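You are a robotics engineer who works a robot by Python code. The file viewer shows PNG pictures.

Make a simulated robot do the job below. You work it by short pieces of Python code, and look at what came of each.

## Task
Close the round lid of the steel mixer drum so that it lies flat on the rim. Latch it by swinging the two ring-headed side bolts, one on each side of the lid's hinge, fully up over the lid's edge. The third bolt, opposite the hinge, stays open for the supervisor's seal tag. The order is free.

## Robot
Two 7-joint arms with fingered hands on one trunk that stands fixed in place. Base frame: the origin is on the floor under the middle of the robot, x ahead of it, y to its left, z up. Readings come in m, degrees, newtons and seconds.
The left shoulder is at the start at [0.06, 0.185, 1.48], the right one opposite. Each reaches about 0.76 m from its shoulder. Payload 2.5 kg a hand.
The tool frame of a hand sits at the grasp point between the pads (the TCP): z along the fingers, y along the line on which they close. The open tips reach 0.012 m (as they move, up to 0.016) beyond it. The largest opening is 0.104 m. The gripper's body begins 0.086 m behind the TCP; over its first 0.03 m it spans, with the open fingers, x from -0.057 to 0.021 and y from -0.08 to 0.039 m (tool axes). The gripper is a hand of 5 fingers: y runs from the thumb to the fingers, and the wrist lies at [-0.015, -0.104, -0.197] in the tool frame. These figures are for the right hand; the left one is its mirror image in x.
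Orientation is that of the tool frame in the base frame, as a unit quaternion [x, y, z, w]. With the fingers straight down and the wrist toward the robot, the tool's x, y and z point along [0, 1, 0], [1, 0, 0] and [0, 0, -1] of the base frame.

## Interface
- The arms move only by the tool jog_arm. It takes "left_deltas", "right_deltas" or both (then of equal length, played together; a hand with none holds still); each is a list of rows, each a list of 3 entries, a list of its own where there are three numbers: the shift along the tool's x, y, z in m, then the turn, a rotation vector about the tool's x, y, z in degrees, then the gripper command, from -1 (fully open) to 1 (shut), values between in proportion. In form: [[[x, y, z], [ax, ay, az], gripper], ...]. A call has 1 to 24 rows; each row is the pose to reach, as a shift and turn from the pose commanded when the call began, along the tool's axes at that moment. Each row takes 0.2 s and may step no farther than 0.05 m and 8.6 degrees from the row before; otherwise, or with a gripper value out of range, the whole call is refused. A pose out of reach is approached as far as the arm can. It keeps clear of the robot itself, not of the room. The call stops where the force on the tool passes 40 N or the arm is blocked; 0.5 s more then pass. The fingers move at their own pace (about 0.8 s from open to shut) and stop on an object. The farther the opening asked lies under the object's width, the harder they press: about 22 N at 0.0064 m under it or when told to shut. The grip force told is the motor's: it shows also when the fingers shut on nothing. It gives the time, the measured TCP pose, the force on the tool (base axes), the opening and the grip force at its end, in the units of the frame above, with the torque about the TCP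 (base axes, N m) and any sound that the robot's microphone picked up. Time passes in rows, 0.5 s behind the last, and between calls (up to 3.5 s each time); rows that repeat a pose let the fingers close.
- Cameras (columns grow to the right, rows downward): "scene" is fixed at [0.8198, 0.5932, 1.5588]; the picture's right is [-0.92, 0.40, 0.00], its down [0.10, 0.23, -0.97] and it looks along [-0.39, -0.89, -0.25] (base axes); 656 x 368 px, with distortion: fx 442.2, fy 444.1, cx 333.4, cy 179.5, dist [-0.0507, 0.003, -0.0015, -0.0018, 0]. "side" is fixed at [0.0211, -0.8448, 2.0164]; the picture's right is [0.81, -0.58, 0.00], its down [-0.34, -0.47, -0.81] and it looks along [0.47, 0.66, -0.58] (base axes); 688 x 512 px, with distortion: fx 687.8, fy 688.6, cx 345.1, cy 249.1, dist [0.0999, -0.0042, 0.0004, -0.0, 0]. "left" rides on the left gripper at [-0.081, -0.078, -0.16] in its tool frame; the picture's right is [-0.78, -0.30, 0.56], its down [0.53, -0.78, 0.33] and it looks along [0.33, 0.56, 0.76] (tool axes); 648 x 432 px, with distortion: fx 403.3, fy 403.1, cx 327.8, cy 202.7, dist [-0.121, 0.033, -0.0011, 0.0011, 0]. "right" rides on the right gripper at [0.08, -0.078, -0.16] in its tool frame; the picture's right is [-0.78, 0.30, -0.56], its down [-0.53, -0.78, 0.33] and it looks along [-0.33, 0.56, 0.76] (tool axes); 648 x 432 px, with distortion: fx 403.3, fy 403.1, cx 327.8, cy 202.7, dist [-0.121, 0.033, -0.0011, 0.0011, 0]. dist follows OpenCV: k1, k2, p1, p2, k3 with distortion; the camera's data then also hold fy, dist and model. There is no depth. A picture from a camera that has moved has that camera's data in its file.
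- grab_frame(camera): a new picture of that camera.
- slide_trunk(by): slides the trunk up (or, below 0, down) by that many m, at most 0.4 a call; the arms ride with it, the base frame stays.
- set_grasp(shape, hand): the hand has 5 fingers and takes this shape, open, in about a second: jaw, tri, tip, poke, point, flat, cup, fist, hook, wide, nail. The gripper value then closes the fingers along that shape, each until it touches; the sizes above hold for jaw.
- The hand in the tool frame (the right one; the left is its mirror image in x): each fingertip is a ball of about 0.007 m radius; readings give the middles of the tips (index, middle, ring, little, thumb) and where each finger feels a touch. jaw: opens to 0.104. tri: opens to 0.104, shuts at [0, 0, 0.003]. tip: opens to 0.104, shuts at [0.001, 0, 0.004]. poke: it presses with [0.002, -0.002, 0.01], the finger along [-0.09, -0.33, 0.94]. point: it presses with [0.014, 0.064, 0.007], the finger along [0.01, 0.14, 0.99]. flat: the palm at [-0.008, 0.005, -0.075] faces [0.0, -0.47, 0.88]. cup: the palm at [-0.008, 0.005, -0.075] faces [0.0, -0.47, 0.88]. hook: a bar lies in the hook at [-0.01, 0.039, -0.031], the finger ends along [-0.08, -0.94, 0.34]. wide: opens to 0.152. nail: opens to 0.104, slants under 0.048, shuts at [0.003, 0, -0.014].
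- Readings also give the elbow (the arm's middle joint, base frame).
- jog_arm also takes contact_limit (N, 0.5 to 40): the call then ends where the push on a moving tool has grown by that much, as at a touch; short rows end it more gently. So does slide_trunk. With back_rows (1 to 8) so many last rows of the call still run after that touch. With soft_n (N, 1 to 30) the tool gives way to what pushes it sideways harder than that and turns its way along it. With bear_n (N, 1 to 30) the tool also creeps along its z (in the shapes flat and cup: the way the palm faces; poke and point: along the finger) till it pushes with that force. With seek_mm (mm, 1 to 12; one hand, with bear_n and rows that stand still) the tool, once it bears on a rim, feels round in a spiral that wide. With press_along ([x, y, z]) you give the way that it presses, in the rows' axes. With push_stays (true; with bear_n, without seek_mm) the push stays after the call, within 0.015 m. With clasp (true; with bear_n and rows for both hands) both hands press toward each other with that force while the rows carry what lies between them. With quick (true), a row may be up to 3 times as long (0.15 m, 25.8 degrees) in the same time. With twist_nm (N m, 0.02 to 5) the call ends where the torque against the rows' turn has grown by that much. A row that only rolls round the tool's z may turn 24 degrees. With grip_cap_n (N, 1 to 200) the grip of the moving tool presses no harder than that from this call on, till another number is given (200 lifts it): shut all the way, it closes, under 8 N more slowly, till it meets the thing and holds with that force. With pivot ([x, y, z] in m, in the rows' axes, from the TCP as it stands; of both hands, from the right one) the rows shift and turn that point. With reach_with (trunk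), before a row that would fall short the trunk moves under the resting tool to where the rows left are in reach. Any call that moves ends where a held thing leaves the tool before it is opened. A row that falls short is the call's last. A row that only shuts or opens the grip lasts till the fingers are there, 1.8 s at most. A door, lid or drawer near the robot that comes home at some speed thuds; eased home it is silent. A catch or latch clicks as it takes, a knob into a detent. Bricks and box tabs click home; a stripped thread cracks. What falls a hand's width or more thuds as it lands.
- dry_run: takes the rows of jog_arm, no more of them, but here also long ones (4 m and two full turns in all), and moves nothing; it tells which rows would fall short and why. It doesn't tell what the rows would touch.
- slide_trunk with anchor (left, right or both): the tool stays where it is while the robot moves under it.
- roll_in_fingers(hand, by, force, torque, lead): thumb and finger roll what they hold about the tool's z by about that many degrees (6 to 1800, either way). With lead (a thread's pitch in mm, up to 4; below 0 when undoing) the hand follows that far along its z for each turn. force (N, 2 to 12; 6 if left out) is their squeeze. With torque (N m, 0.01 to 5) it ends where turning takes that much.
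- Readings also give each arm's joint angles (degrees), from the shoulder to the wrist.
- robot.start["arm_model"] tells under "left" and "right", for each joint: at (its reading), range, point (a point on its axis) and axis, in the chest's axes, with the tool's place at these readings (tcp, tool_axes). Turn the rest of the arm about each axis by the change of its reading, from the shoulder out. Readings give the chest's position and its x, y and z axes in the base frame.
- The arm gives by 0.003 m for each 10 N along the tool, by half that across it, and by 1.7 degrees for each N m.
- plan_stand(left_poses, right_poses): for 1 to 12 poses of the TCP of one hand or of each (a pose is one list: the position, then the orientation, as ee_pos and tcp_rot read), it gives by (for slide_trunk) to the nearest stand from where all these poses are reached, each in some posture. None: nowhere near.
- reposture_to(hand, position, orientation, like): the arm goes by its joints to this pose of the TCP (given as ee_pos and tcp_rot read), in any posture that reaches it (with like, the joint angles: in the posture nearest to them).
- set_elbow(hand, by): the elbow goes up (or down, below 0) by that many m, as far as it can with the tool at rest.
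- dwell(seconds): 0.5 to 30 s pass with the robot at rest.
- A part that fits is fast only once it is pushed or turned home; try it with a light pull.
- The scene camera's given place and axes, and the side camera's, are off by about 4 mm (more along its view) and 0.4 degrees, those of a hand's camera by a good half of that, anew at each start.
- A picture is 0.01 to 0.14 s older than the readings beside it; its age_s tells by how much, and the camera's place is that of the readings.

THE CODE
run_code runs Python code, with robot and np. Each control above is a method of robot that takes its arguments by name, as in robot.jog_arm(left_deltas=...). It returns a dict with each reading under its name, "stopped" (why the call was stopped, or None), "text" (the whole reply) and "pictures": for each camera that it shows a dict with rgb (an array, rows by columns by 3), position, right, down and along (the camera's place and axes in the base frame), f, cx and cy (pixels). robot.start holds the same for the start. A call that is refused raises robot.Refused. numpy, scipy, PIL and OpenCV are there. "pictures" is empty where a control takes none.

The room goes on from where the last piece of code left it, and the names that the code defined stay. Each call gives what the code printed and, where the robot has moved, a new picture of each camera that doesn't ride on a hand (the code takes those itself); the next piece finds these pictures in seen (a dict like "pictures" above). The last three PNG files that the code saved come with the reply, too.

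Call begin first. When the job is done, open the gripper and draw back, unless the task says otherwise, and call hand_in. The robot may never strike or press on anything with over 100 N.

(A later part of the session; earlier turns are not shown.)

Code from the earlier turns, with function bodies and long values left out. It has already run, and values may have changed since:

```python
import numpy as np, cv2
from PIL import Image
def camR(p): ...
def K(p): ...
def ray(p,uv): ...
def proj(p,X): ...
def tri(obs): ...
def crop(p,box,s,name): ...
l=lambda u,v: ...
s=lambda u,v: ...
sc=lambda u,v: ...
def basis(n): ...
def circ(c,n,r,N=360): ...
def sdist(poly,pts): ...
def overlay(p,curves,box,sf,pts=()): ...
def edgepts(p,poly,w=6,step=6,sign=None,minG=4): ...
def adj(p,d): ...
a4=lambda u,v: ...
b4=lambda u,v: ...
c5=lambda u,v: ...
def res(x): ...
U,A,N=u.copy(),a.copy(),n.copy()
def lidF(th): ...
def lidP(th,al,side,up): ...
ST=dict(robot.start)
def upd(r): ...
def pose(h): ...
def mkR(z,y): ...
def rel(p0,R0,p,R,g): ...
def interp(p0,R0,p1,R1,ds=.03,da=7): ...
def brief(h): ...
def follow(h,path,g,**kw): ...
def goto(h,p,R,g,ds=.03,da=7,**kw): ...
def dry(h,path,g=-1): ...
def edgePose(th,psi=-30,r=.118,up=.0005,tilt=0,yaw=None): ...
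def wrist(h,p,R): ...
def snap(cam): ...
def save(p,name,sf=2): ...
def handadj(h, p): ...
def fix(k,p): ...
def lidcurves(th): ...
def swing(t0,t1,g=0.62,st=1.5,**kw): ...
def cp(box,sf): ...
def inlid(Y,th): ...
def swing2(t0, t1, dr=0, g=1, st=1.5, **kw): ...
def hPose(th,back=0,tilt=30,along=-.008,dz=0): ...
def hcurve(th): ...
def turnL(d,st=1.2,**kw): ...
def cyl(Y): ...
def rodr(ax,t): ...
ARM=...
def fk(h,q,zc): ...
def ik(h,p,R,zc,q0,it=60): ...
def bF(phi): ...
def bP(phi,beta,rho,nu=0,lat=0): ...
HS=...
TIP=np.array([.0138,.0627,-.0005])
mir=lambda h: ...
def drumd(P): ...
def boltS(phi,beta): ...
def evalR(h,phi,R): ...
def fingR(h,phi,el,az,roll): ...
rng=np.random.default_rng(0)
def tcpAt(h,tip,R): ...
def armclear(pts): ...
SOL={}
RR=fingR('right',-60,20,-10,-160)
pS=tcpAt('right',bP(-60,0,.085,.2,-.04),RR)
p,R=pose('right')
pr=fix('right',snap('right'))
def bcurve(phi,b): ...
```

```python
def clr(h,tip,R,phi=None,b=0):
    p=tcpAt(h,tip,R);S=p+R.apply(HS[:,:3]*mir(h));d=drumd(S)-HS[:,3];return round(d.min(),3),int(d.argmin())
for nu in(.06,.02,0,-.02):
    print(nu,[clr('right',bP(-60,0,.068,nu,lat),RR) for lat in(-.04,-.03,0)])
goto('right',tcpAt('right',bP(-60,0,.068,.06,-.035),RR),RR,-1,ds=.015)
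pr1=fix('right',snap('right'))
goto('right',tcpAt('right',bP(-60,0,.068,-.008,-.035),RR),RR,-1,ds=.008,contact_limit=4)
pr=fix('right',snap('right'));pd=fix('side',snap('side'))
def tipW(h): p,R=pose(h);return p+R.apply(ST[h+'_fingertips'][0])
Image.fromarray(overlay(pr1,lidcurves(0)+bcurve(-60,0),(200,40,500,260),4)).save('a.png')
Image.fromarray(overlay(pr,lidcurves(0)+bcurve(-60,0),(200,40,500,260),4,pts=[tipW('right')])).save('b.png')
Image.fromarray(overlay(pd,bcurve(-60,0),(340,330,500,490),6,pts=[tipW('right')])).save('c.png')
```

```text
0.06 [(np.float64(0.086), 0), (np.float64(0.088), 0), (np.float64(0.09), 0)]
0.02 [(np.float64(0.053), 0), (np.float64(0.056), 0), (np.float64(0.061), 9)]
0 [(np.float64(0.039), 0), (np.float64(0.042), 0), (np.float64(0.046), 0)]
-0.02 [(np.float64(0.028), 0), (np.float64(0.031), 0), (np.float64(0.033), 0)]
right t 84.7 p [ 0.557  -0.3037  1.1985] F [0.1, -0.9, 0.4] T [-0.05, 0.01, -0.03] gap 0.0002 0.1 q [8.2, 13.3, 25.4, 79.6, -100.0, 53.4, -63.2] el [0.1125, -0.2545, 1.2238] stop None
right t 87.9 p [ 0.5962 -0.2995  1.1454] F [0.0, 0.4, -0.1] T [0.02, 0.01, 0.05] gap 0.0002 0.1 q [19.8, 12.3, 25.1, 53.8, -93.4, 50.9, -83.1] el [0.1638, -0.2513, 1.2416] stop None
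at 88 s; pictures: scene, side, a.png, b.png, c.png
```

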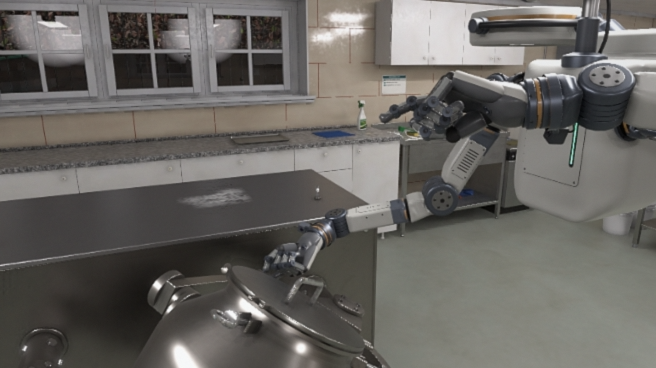

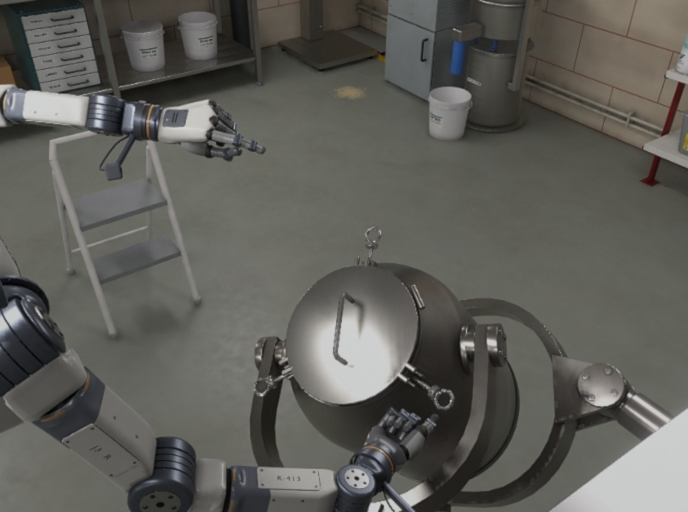

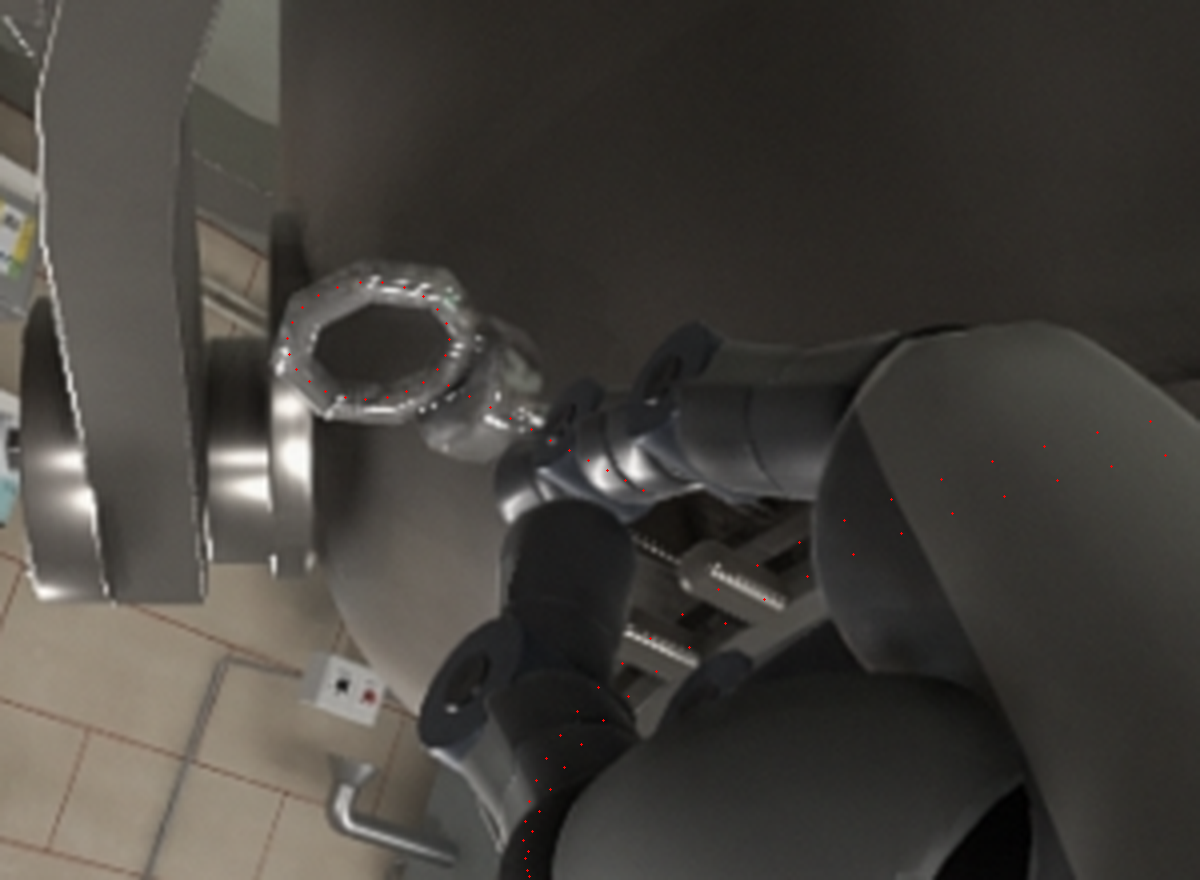

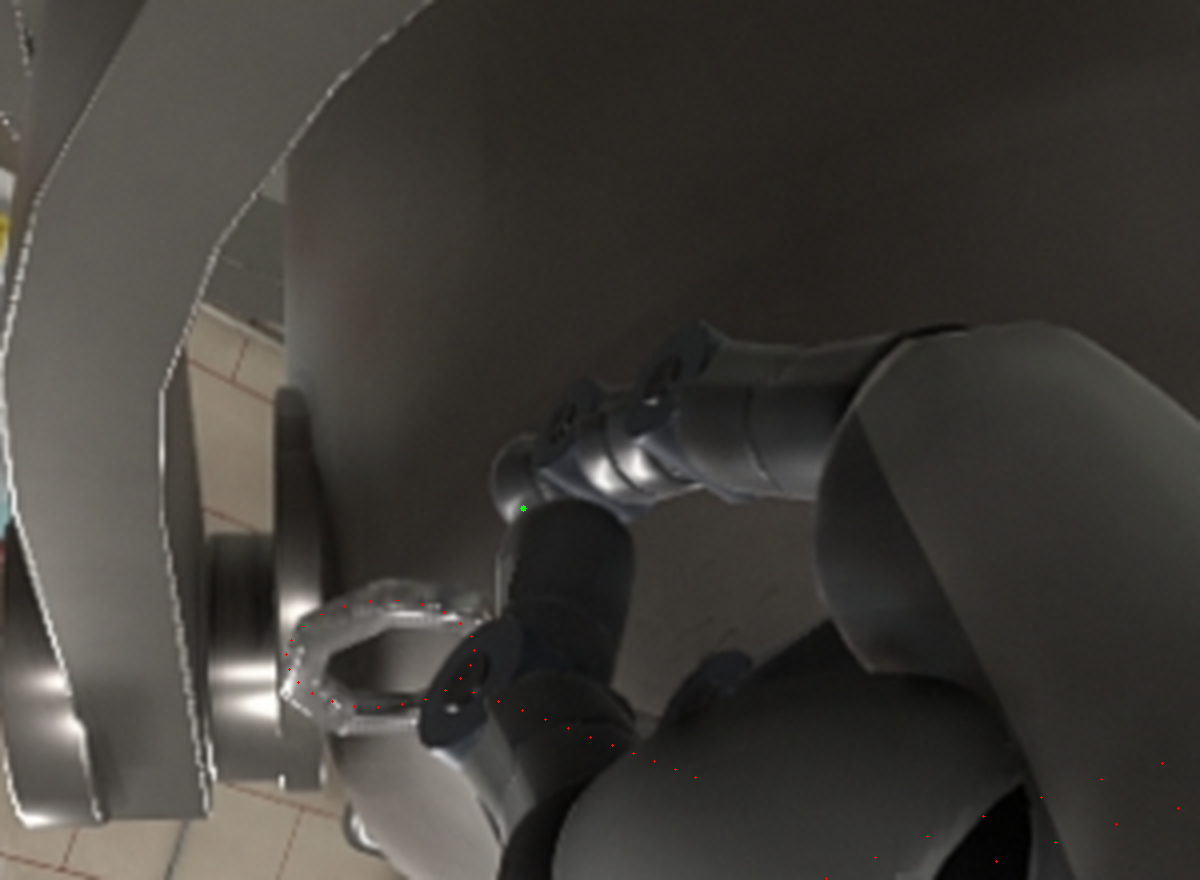

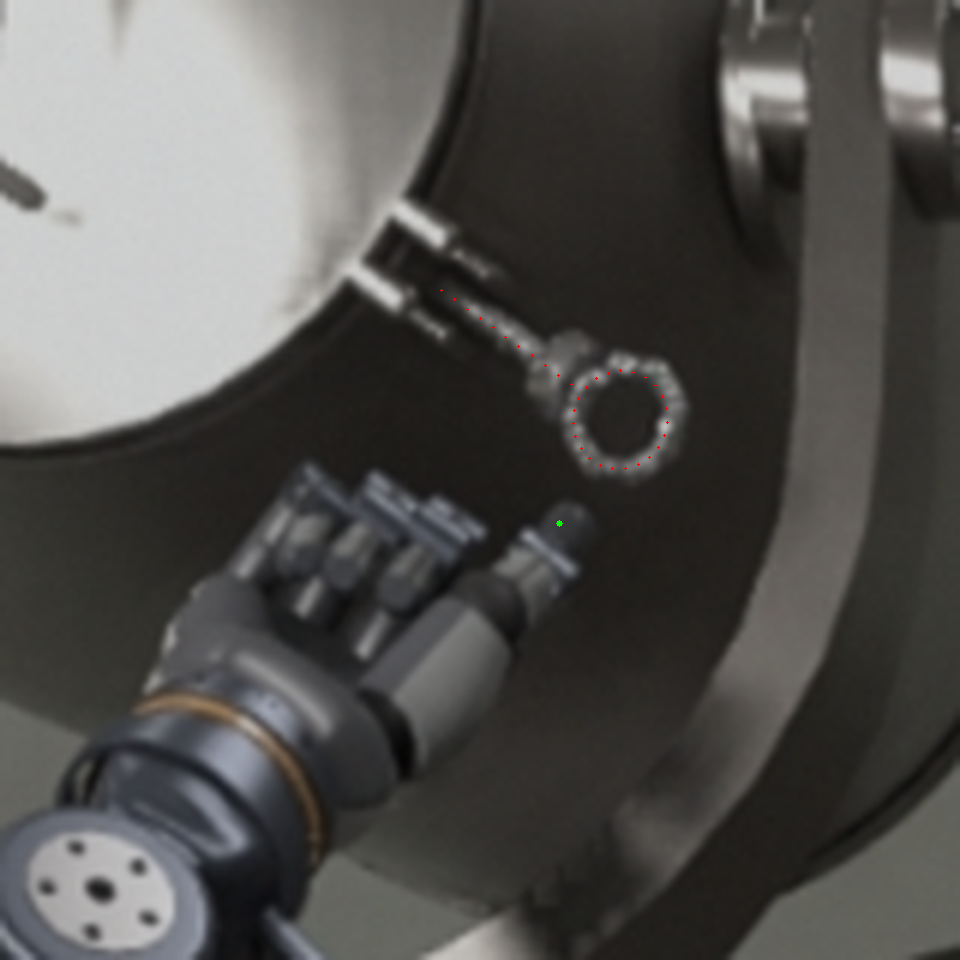

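```python
def tipgo(h,tips,R,ds=.005,**kw):
    path=[];p0,R0=pose(h)
    for t in tips:
        p1=tcpAt(h,t,R);path+=interp(p0,R0,p1,R,ds);p0,R0=p1,R
    return follow(h,path,-1,**kw)
def tipB(h,phi):
    r_,t_=bF(phi);v=tipW(h)-bP(phi,0,0);f_=np.array(ST[h+'_wrist_force'])
    print('tip r,n,t',np.array([v@r_,v@N,v@t_]),'F r,n,t',np.array([f_@r_,f_@N,f_@t_]).round(1))
def look(h,phi,b):
    ph=fix(h,snap(h));k='side' if h=='right' else 'scene';pf=fix(k,snap(k))
    Image.fromarray(overlay(ph,bcurve(phi,b),(150,40,500,300),3)).save('a.png')
    c_=proj(pf,bP(phi,45,.04))[0].astype(int);Image.fromarray(overlay(pf,bcurve(phi,b),(c_[0]-70,c_[1]-70,c_[0]+70,c_[1]+70),6)).save('b.png')
tipgo('right',[bP(-60,0,.068,-.022,-.03),bP(-60,0,.068,-.022,-.001)],RR,contact_limit=4);tipB('right',-60)
if not ST['stopped']:
    tipgo('right',[bP(-60,b,.068,-.013,-.001) for b in range(0,36,5)],RR,ds=.004,contact_limit=8);tipB('right',-60)
look('right',-60,35)
```

```text
right t 90.4 p [ 0.6332 -0.2937  1.1488] F [-1.6, 0.2, -1.1] T [-0.02, -0.02, 0.02] gap 0.0002 0.0 q [29.2, 13.4, 23.1, 41.8, -93.4, 49.0, -86.3] el [0.2018, -0.2567, 1.2596] stop None
   > right_touch: [-, -, -, -, [0.0141, 0.0359, -0.02]]
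tip r,n,t [ 0.0673 -0.0242 -0.0022] F r,n,t [-0.4  0.  -1.9]
right t 94.5 p [ 0.6012 -0.2936  1.1927] F [0.5, -0.1, -1.3] T [-0.04, 0.05, -0.03] gap 0.0002 0.2 q [17.3, 13.1, 21.6, 68.2, -101.1, 49.7, -66.6] el [0.1518, -0.2529, 1.2361] stop None
   > right_touch: [[0.008, 0.0564, -0.0147], -, -, -, -]
tip r,n,t [ 0.0641  0.0284 -0.002 ] F r,n,t [ 0.2 -1.3 -0.4]
at 94 s; pictures: scene, side, a.png, b.png
```

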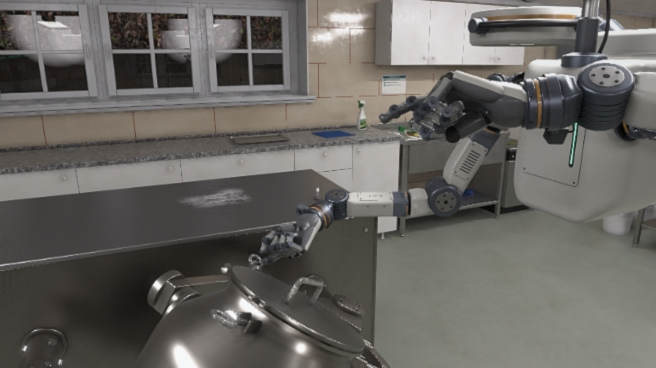

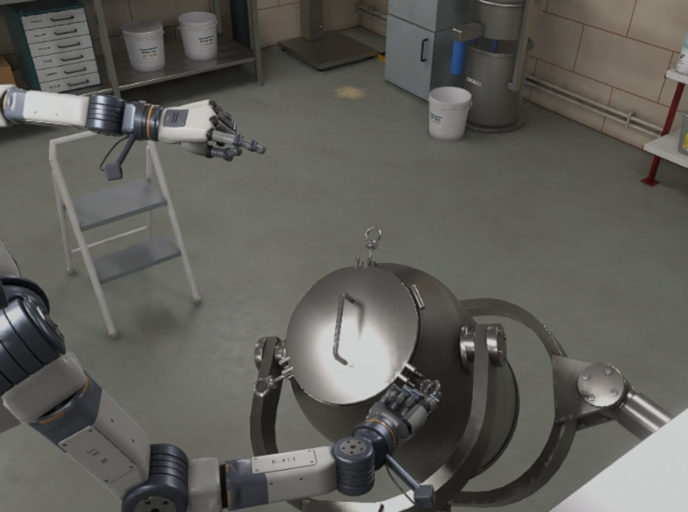

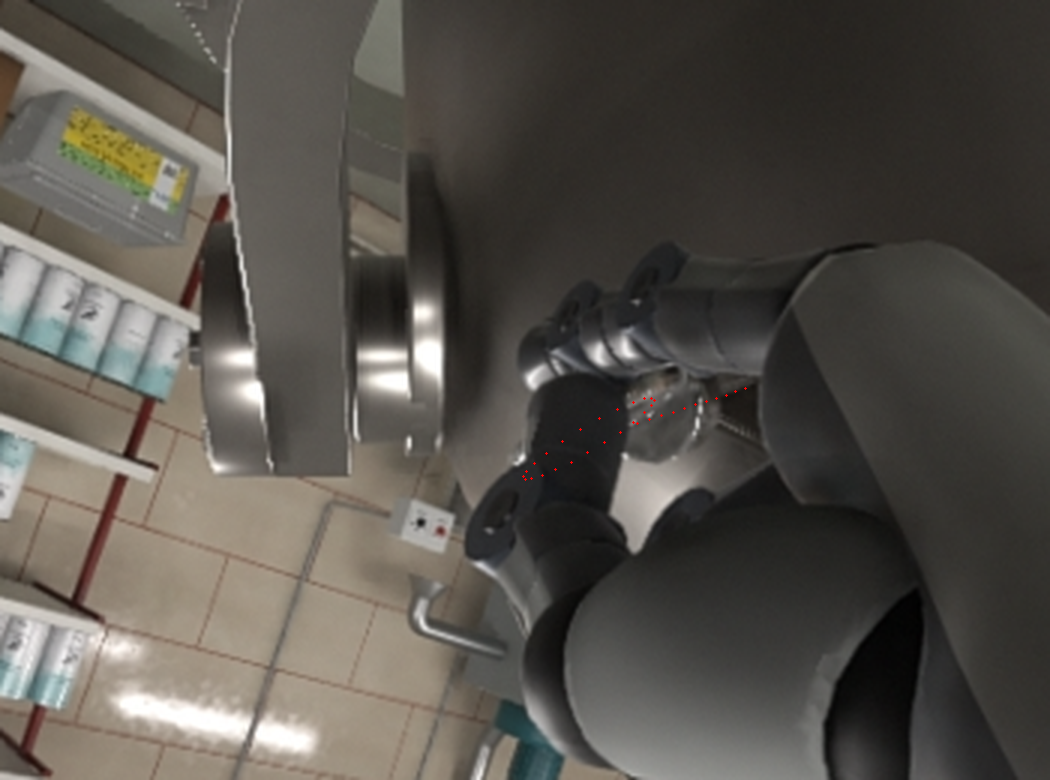

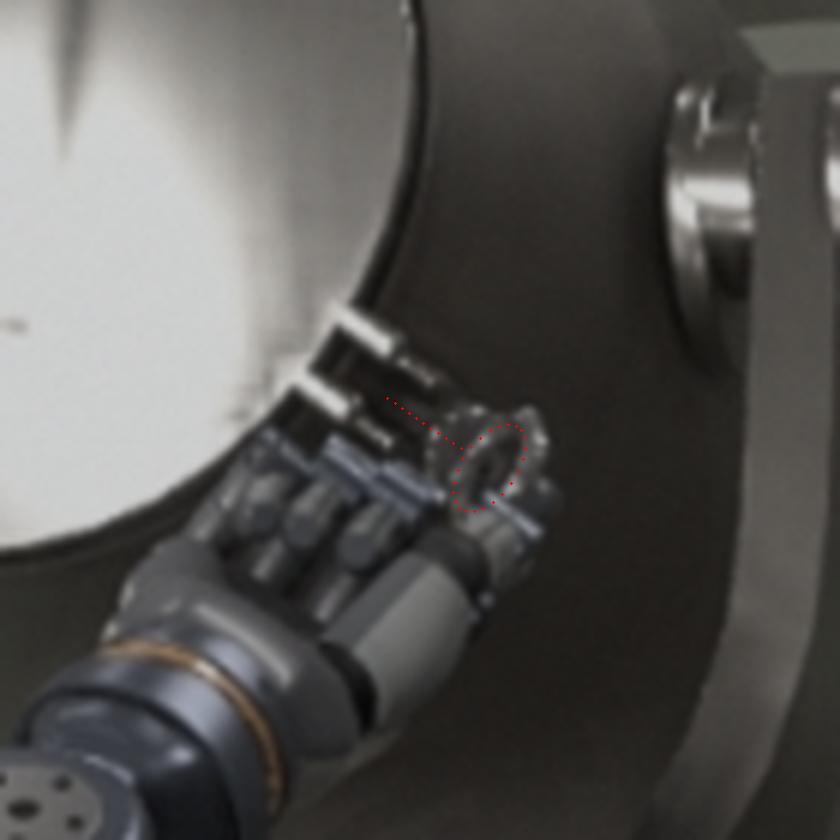

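```python
tipgo('right',[bP(-60,b,.068,-.012,-.002) for b in range(40,66,5)],RR,ds=.004,contact_limit=8);tipB('right',-60)
if not ST['stopped']:
    tipgo('right',[bP(-60,b,.068,-.011,-.002) for b in range(68,84,3)],RR,ds=.003,contact_limit=8);tipB('right',-60)
look('right',-60,83)
crop(snap('scene'),(200,210,340,310),8,'c.png')
```

```text
right t 97.3 p [ 0.5826 -0.2733  1.2164] F [0.8, -0.8, -1.2] T [-0.07, -0.01, -0.04] gap 0.0002 0.1 q [10.2, 13.6, 17.4, 82.0, -103.5, 46.3, -55.6] el [0.1236, -0.2552, 1.2263] stop None
   > right_touch: [[0.0073, 0.0592, -0.0135], -, -, -, -]
tip r,n,t [0.0422 0.0575 0.0003] F r,n,t [ 0.9 -1.4 -0.2]
right t 100.0 p [ 0.5735 -0.2518  1.2226] F [-1.2, -0.3, 0.1] T [0.01, 0.02, -0.04] gap 0.0002 0.1 q [7.6, 12.3, 15.7, 87.9, -107.4, 45.6, -50.2] el [0.113, -0.2476, 1.2219] stop None
   > heard: click
tip r,n,t [ 0.0172  0.065  -0.0011] F r,n,t [ 0.1  0.8 -0.9]
at 100 s; pictures: scene, side, a.png, b.png, c.png
```

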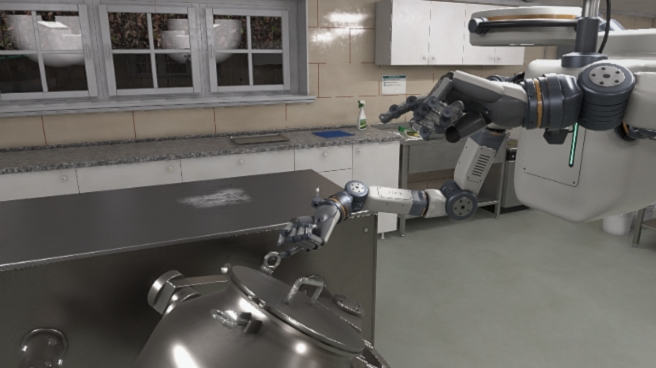

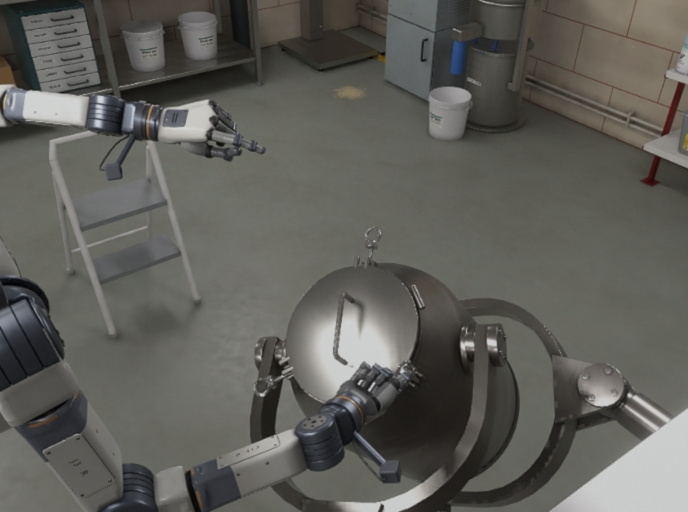

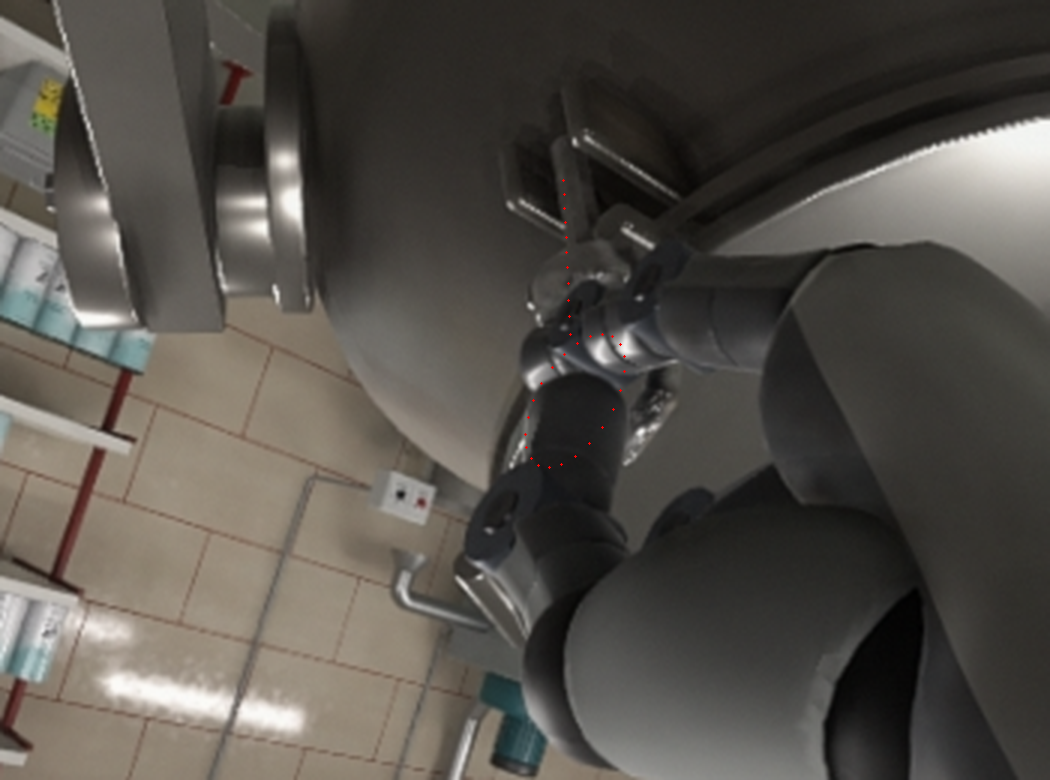

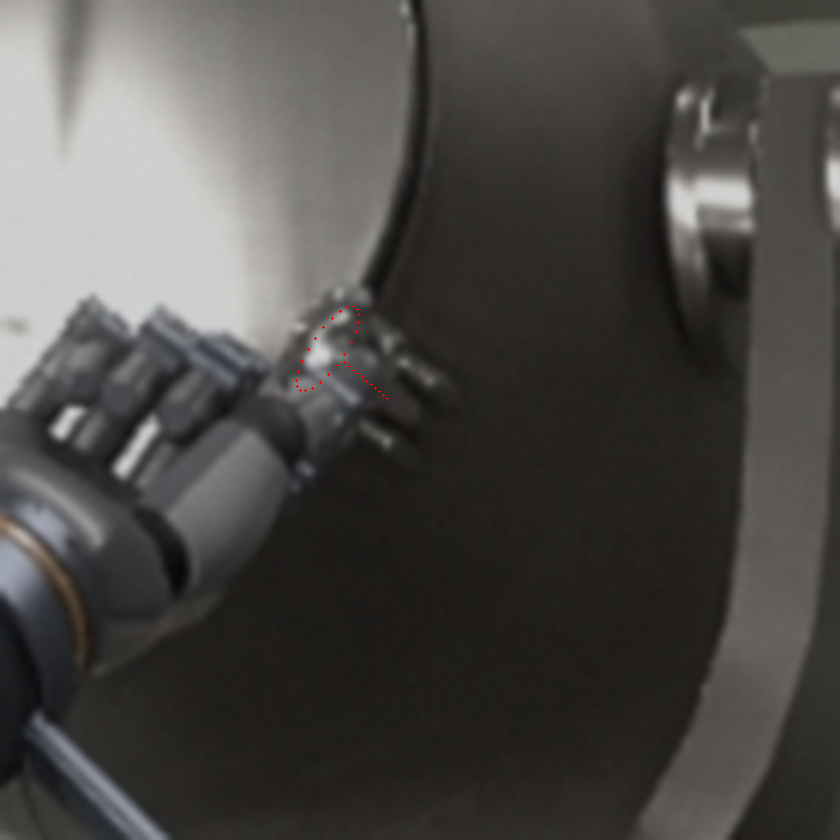

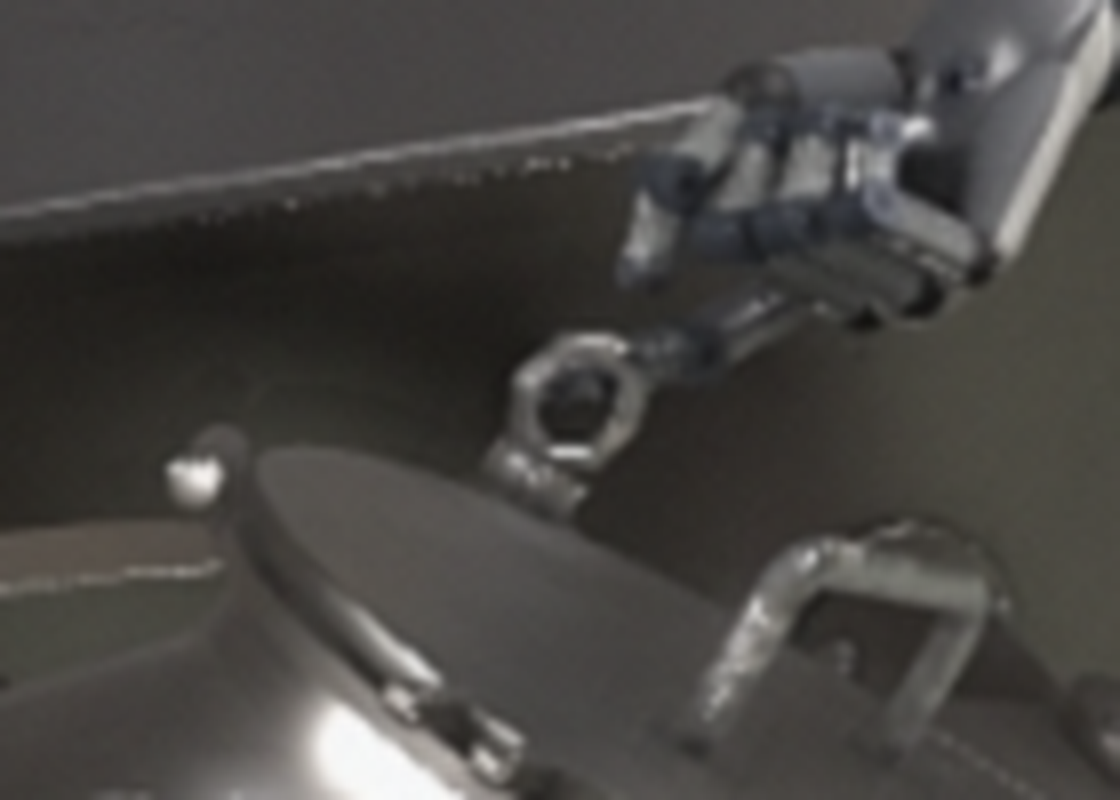

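```python
for rr in(.012,.009,.006,.003,0,-.003):
    tipgo('right',[bP(-60,90,.067,-rr,-.002)],RR,ds=.0015,contact_limit=5);tipB('right',-60)
    if ST['stopped'] or np.array(ST['right_wrist_force'])@bF(-60)[0]>3.5: break
tipgo('right',[bP(-60,90,.067,-.03,-.004),bP(-60,90,.10,-.04,-.04)],RR,ds=.008);tipB('right',-60)
ph=fix('right',snap('right'));ps=fix('scene',snap('scene'));pd=fix('side',snap('side'))
Image.fromarray(overlay(ph,bcurve(-60,90),(200,20,500,260),4)).save('a.png')
Image.fromarray(overlay(pd,bcurve(-60,90),(350,320,470,440),7)).save('b.png')
Image.fromarray(overlay(ps,bcurve(-60,90),(200,210,340,310),8)).save('c.png')
```

```text
right t 101.5 p [ 0.5715 -0.2468  1.2227] F [-0.5, 0.2, 1.2] T [0.01, -0.01, 0.02] gap 0.0002 0.1 q [6.0, 14.3, 12.4, 90.0, -108.2, 42.1, -46.7] el [0.1081, -0.2559, 1.2234] stop None
tip r,n,t [ 0.0129  0.0659 -0.0026] F r,n,t [-0.3  1.2  0.3]
right t 102.6 p [ 0.572  -0.2427  1.2244] F [-0.4, -2.1, 0.2] T [-0.12, 0.03, -0.01] gap 0.0002 0.1 q [6.1, 13.9, 12.2, 89.8, -107.5, 41.8, -47.7] el [0.1093, -0.2544, 1.2232] stop None
   > right_touch: [[0.0088, 0.0618, -0.0143], -, -, -, -]
tip r,n,t [ 0.0102  0.0668 -0.0009] F r,n,t [ 2.   0.6 -0.4]
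right t 103.7 p [ 0.5722 -0.2404  1.2229] F [1.3, -4.3, 0.1] T [-0.25, -0.04, -0.06] gap 0.0002 0.1 q [5.8, 13.9, 11.9, 90.5, -108.7, 41.6, -46.9] el [0.1063, -0.2543, 1.2228] stop None
   > right_touch: [[0.01, 0.0621, -0.0112], -, -, -, -]
tip r,n,t [ 0.0089  0.0664 -0.0007] F r,n,t [ 4.4 -0.3  0.6]
right t 106.1 p [ 0.5251 -0.2772  1.2287] F [0.3, 0.4, 0.0] T [0.01, -0.01, 0.0] gap 0.0002 0.1 q [-3.2, 17.9, 18.3, 97.0, -99.9, 45.2, -48.7] el [0.0675, -0.2731, 1.222] stop None
tip r,n,t [ 0.0361  0.1016 -0.0398] F r,n,t [-0.4 -0.2  0.3]
at 106 s; pictures: scene, side, a.png, b.png, c.png
```

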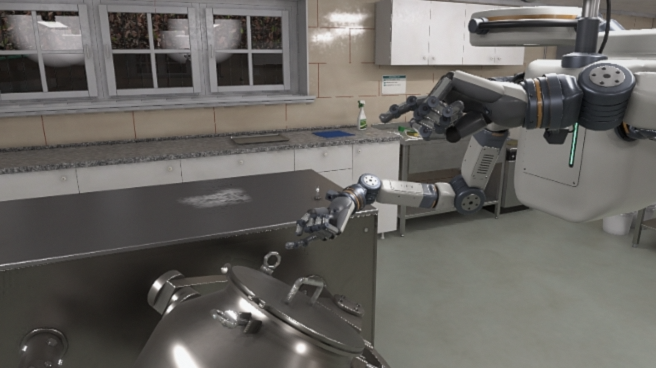

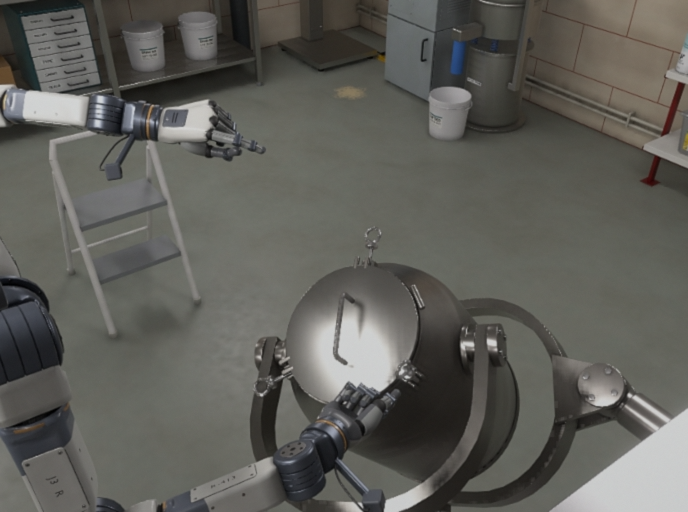

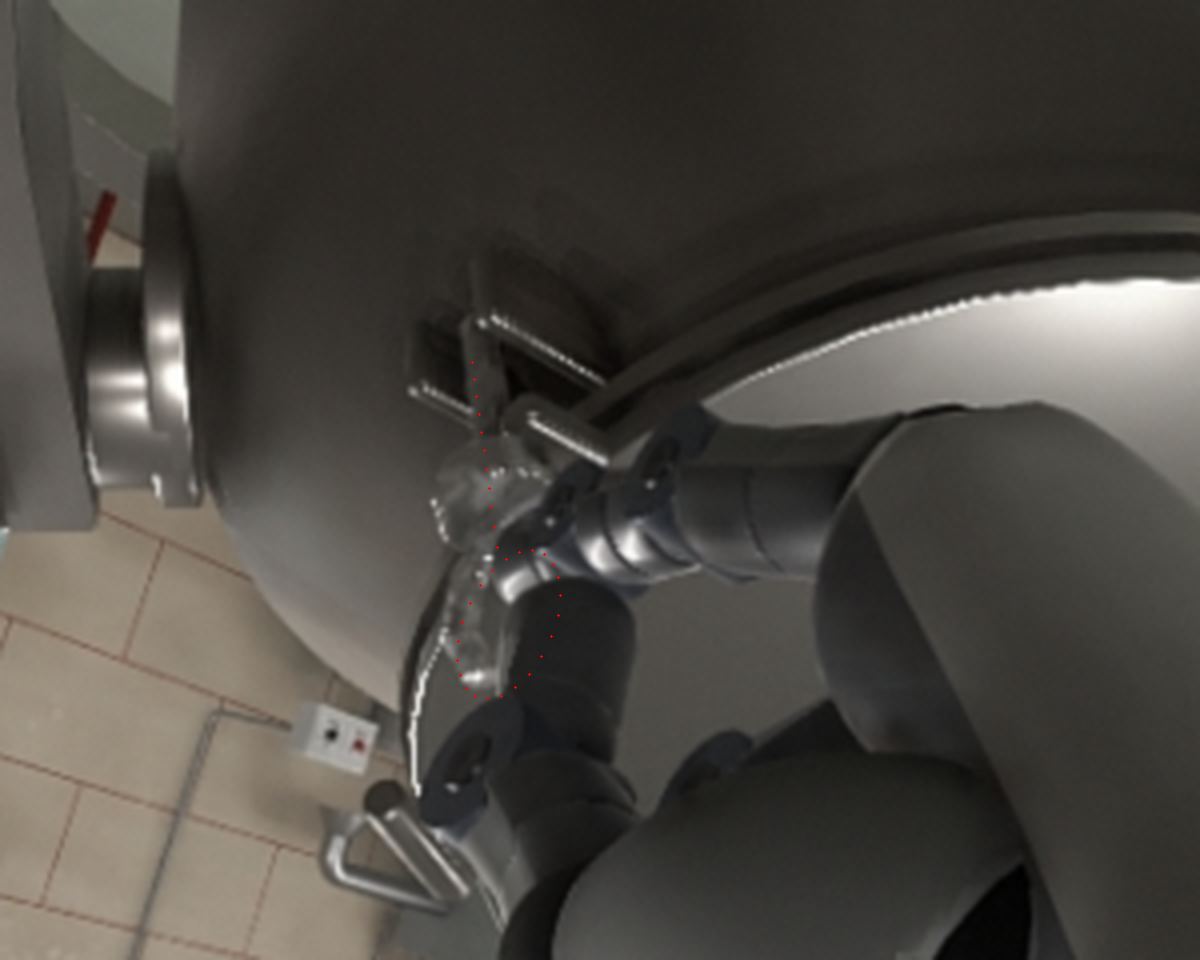

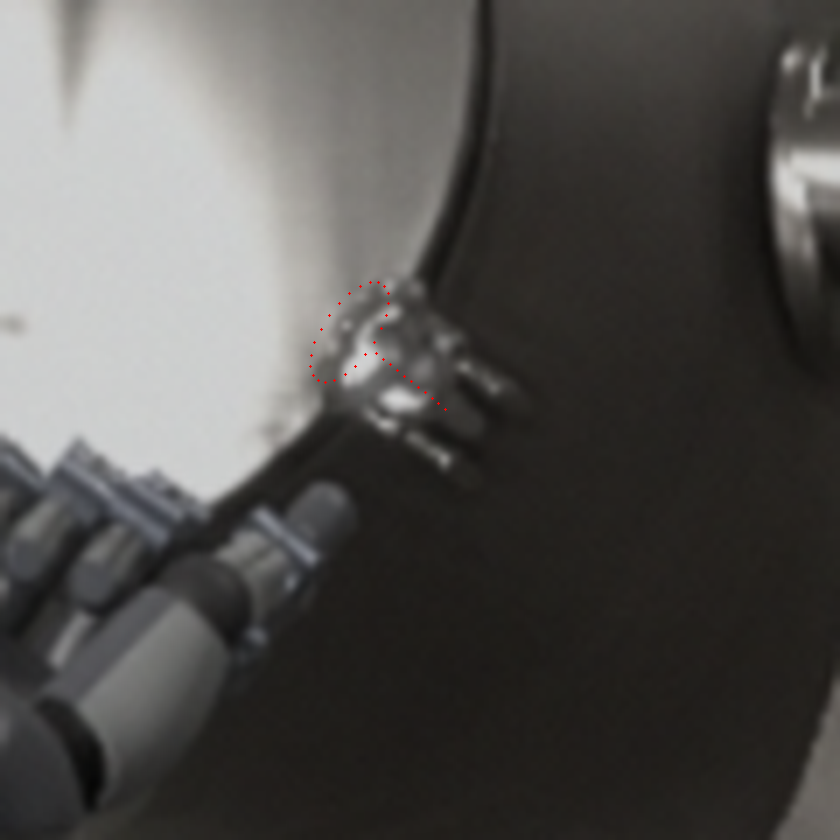

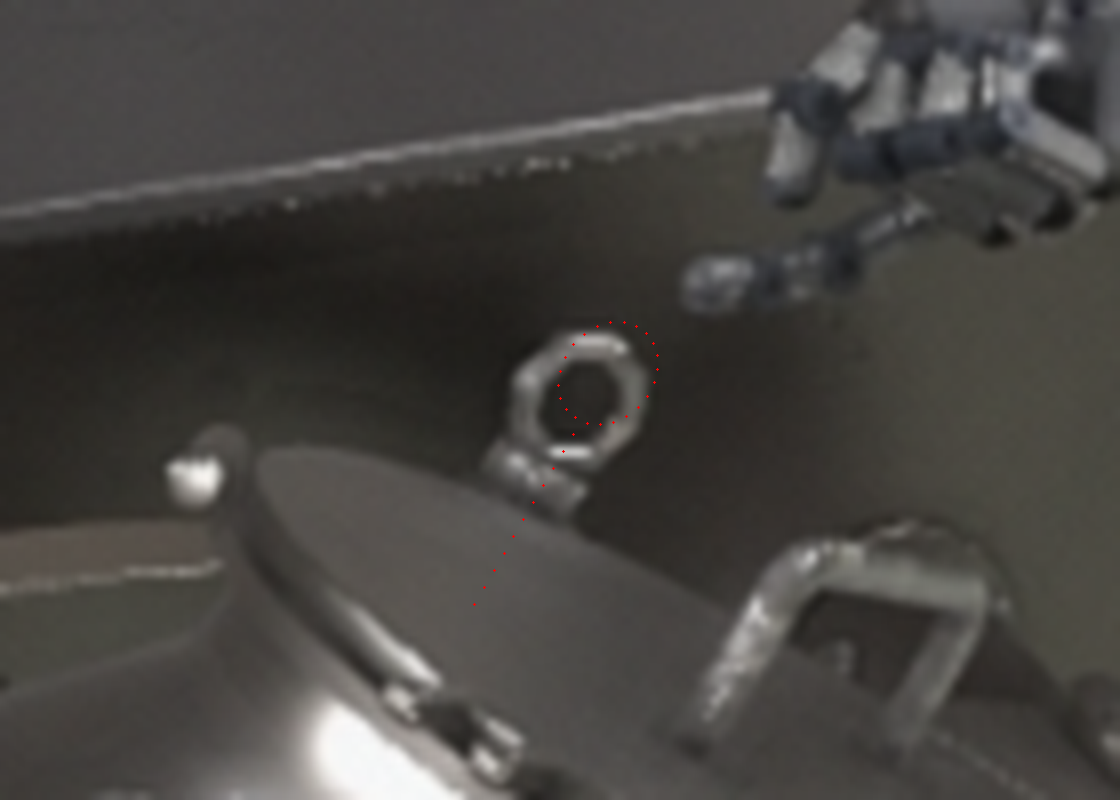

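```python
goto('right',[.46,-.37,1.41],RR,-1,ds=.025)
RL=fingR('left',60,10,5,160)
pS=tcpAt('left',bP(60,0,.075,.15,.04),RL)+[0,0,.1];print(pS)
p,R=pose('left');print(np.degrees((R.inv()*RL).as_rotvec()))
path=interp(p,R,pS,RL,.04,12);dry('left',path)
for pp,R_ in path[::3]:
    S=pp+R_.apply(HS[:,:3]*mir('left'));print((drumd(S)-HS[:,3]).min().round(3),S[-1].round(2),wrist('left',pp,R_).round(2))
for nu in(.06,.02,0,-.02):
    print(nu,[clr('left',bP(60,0,.068,nu,lat),RL) for lat in(.04,.03,0)])
print([clr('left',bP(60,b,.068,-.012,0),RL) for b in(30,60,90)])
```

```text
right t 108.4 p [ 0.4598 -0.3687  1.4098] F [-0.2, 0.5, 0.7] T [-0.03, -0.02, -0.01] gap 0.0002 0.0 q [-6.7, 38.7, 43.3, 114.1, -90.8, 64.9, -21.3] el [0.0476, -0.3649, 1.2775] stop None
[0.6155 0.0759 1.4906]
[-11.1125  87.3124 133.5426]
every row is in reach
left fingertips at the last pose, as now bent (base frame): [[0.646, 0.076, 1.436], [0.571, 0.11, 1.477], [0.555, 0.104, 1.476], [0.544, 0.099, 1.473], [0.622, 0.102, 1.456]]
0.308 [0.31 0.17 1.45] [0.34 0.24 1.52]
0.284 [0.35 0.2  1.42] [0.35 0.23 1.52]
0.259 [0.41 0.23 1.41] [0.38 0.22 1.51]
0.24 [0.48 0.26 1.45] [0.41 0.22 1.51]
0.237 [0.53 0.27 1.5 ] [0.44 0.22 1.52]
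0.06 [(np.float64(0.088), 0), (np.float64(0.085), 0), (np.float64(0.077), 0)]
0.02 [(np.float64(0.06), 9), (np.float64(0.058), 9), (np.float64(0.051), 9)]
0 [(np.float64(0.048), 11), (np.float64(0.044), 11), (np.float64(0.037), 11)]
-0.02 [(np.float64(0.04), 11), (np.float64(0.036), 11), (np.float64(0.027), 11)]
[(np.float64(0.052), 9), (np.float64(0.054), 0), (np.float64(0.043), 0)]
at 108 s; pictures: scene, side
```

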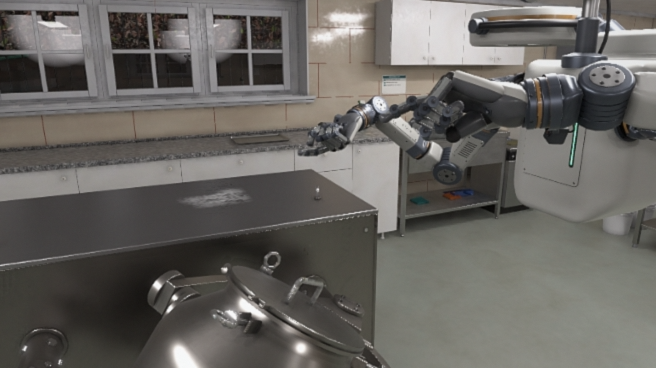

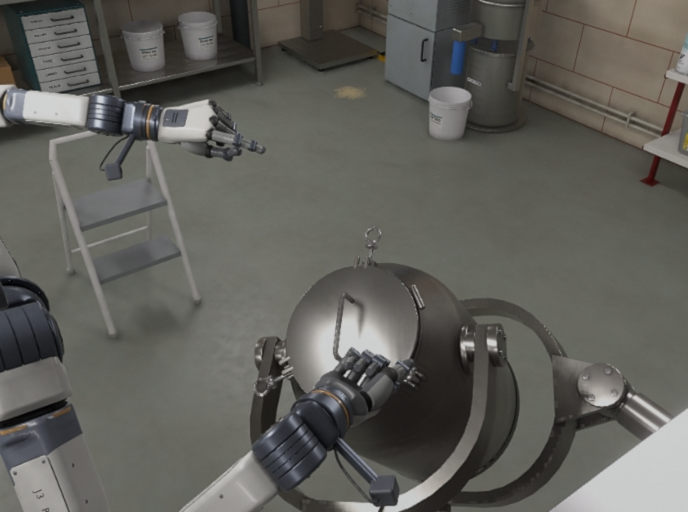

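```python
goto('left',pS,RL,-1,ds=.03,da=6)
upd(robot.slide_trunk(by=-.10));brief('left');brief('right');print(ST['chest position'])
dry('left',[(tcpAt('left',t,RL),RL) for t in [bP(60,0,.068,.06,.035),bP(60,0,.068,-.02,.035),bP(60,0,.068,-.02,0)]+[bP(60,b,.068,-.012,0) for b in range(0,100,15)]])
ph=fix('left',snap('left'))
Image.fromarray(overlay(ph,lidcurves(0)+bcurve(-60,90)+bcurve(60,0),(0,0,648,432),2)).save('a.png')
```

```text
left t 114.8 p [0.6159 0.0788 1.4885] F [-0.1, 0.4, 0.3] T [-0.01, 0.01, -0.03] gap 0.0961 0.2 q [121.6, 45.3, -127.4, 94.2, -17.0, 4.6, -62.1] el [0.2398, 0.365, 1.578] stop None
left t 116.6 p [0.6153 0.0762 1.3913] F [0.2, -0.1, -0.5] T [0.0, -0.03, 0.01] gap 0.0961 0.0 q [122.1, 45.1, -127.7, 94.1, -17.7, 4.9, -60.8] el [0.2373, 0.3633, 1.4778] stop None
right t 116.6 p [ 0.4593 -0.3682  1.31  ] F [0.0, -0.2, 0.8] T [-0.02, 0.0, 0.02] gap 0.0002 0.0 q [-6.4, 38.4, 43.3, 114.1, -91.0, 65.1, -21.6] el [0.0513, -0.363, 1.1795] stop None
[-0.0004, 0.0004, 1.3795]
every row is in reach
left fingertips at the last pose, as now bent (base frame): [[0.676, 0.016, 1.247], [0.6, 0.049, 1.289], [0.585, 0.043, 1.288], [0.574, 0.038, 1.284], [0.651, 0.042, 1.268]]
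at 117 s; pictures: scene, side, a.png
```

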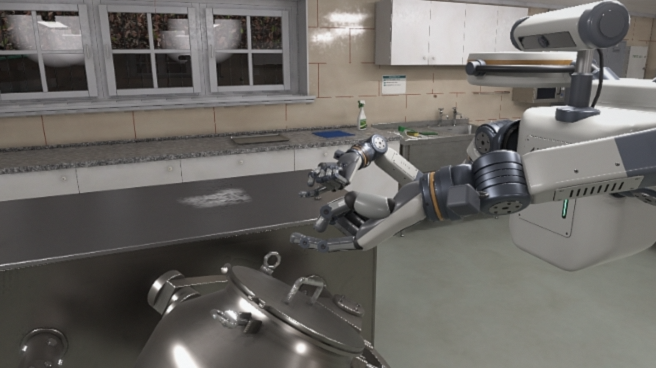

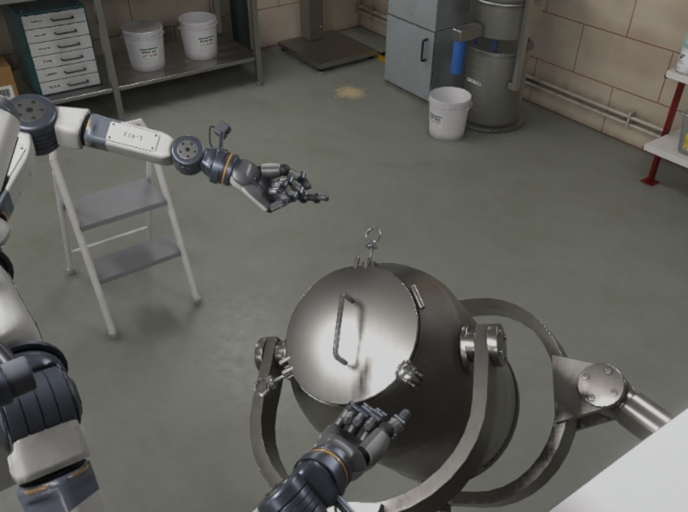

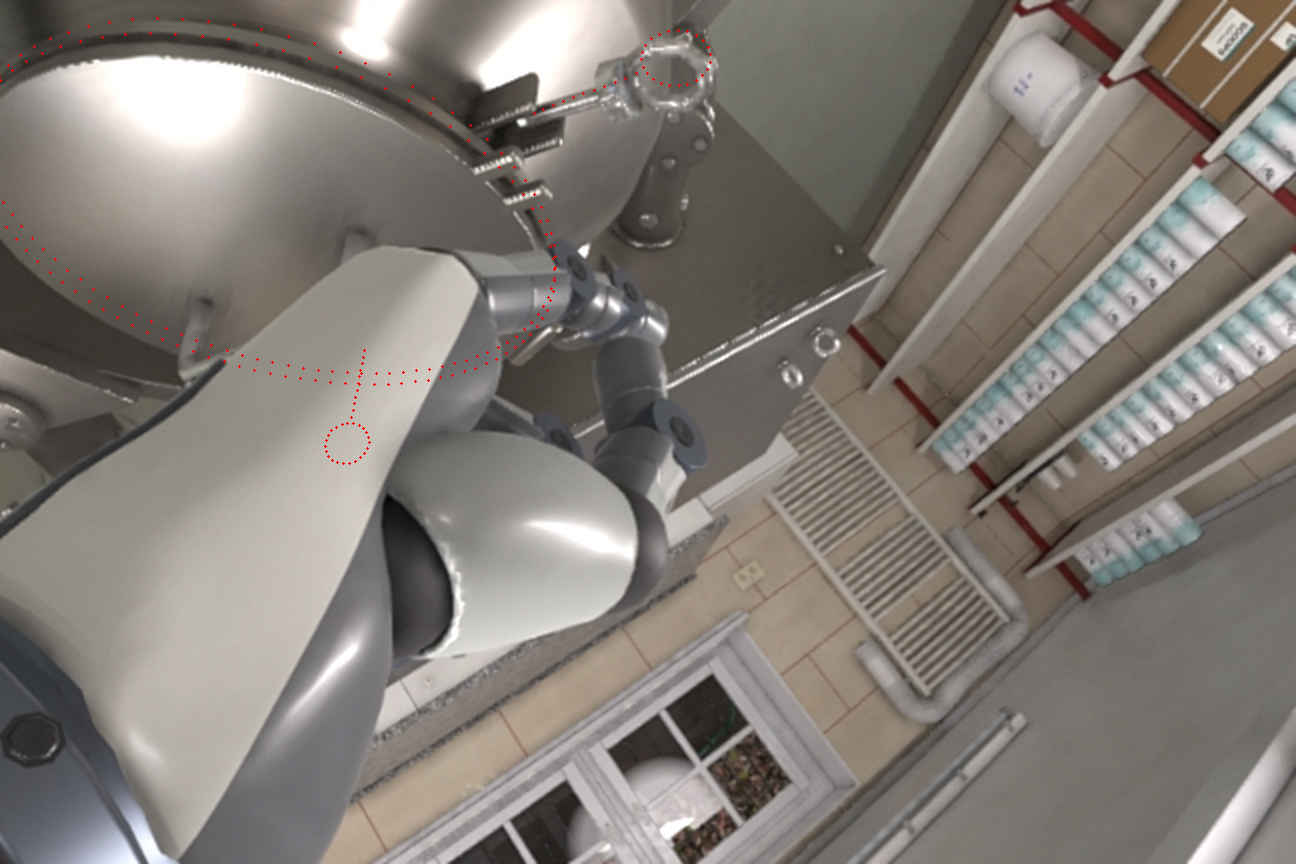

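```python
ph0=ph
goto('left',tcpAt('left',bP(60,0,.068,.06,.037),RL),RL,-1,ds=.015)
ph1=fix('left',snap('left'))
goto('left',tcpAt('left',bP(60,0,.068,-.005,.037),RL),RL,-1,ds=.008,contact_limit=4);tipB('left',60)
ph=fix('left',snap('left'));ps=fix('scene',snap('scene'));pd=fix('side',snap('side'))
Image.fromarray(np.vstack([overlay(q_,bcurve(60,0),(220,80,460,240),4,pts=t_) for q_,t_ in((ph1,[]),(ph,[tipW('left')]))])).save('a.png')
Image.fromarray(overlay(pd,bcurve(60,0),(300,180,420,300),7,pts=[tipW('left')])).save('b.png')
Image.fromarray(overlay(ps,bcurve(60,0),(180,260,320,368),8,pts=[tipW('left')])).save('c.png')
```

```text
left t 118.4 p [0.666  0.0773 1.3155] F [-0.5, 0.1, 0.1] T [-0.03, 0.01, -0.01] gap 0.0961 0.2 q [96.3, 41.0, -108.2, 76.5, -21.9, 10.1, -72.2] el [0.2736, 0.3464, 1.3965] stop None
left t 121.5 p [0.7025 0.0822 1.2604] F [0.3, -0.5, 0.2] T [-0.01, -0.02, -0.02] gap 0.0961 0.0 q [82.1, 32.9, -95.3, 57.5, -22.3, 18.4, -82.7] el [0.2941, 0.3154, 1.3483] stop None
tip r,n,t [ 0.0672 -0.0055  0.0387] F r,n,t [-0.   0.  -0.6]
at 121 s; pictures: scene, side, a.png, b.png, c.png
```

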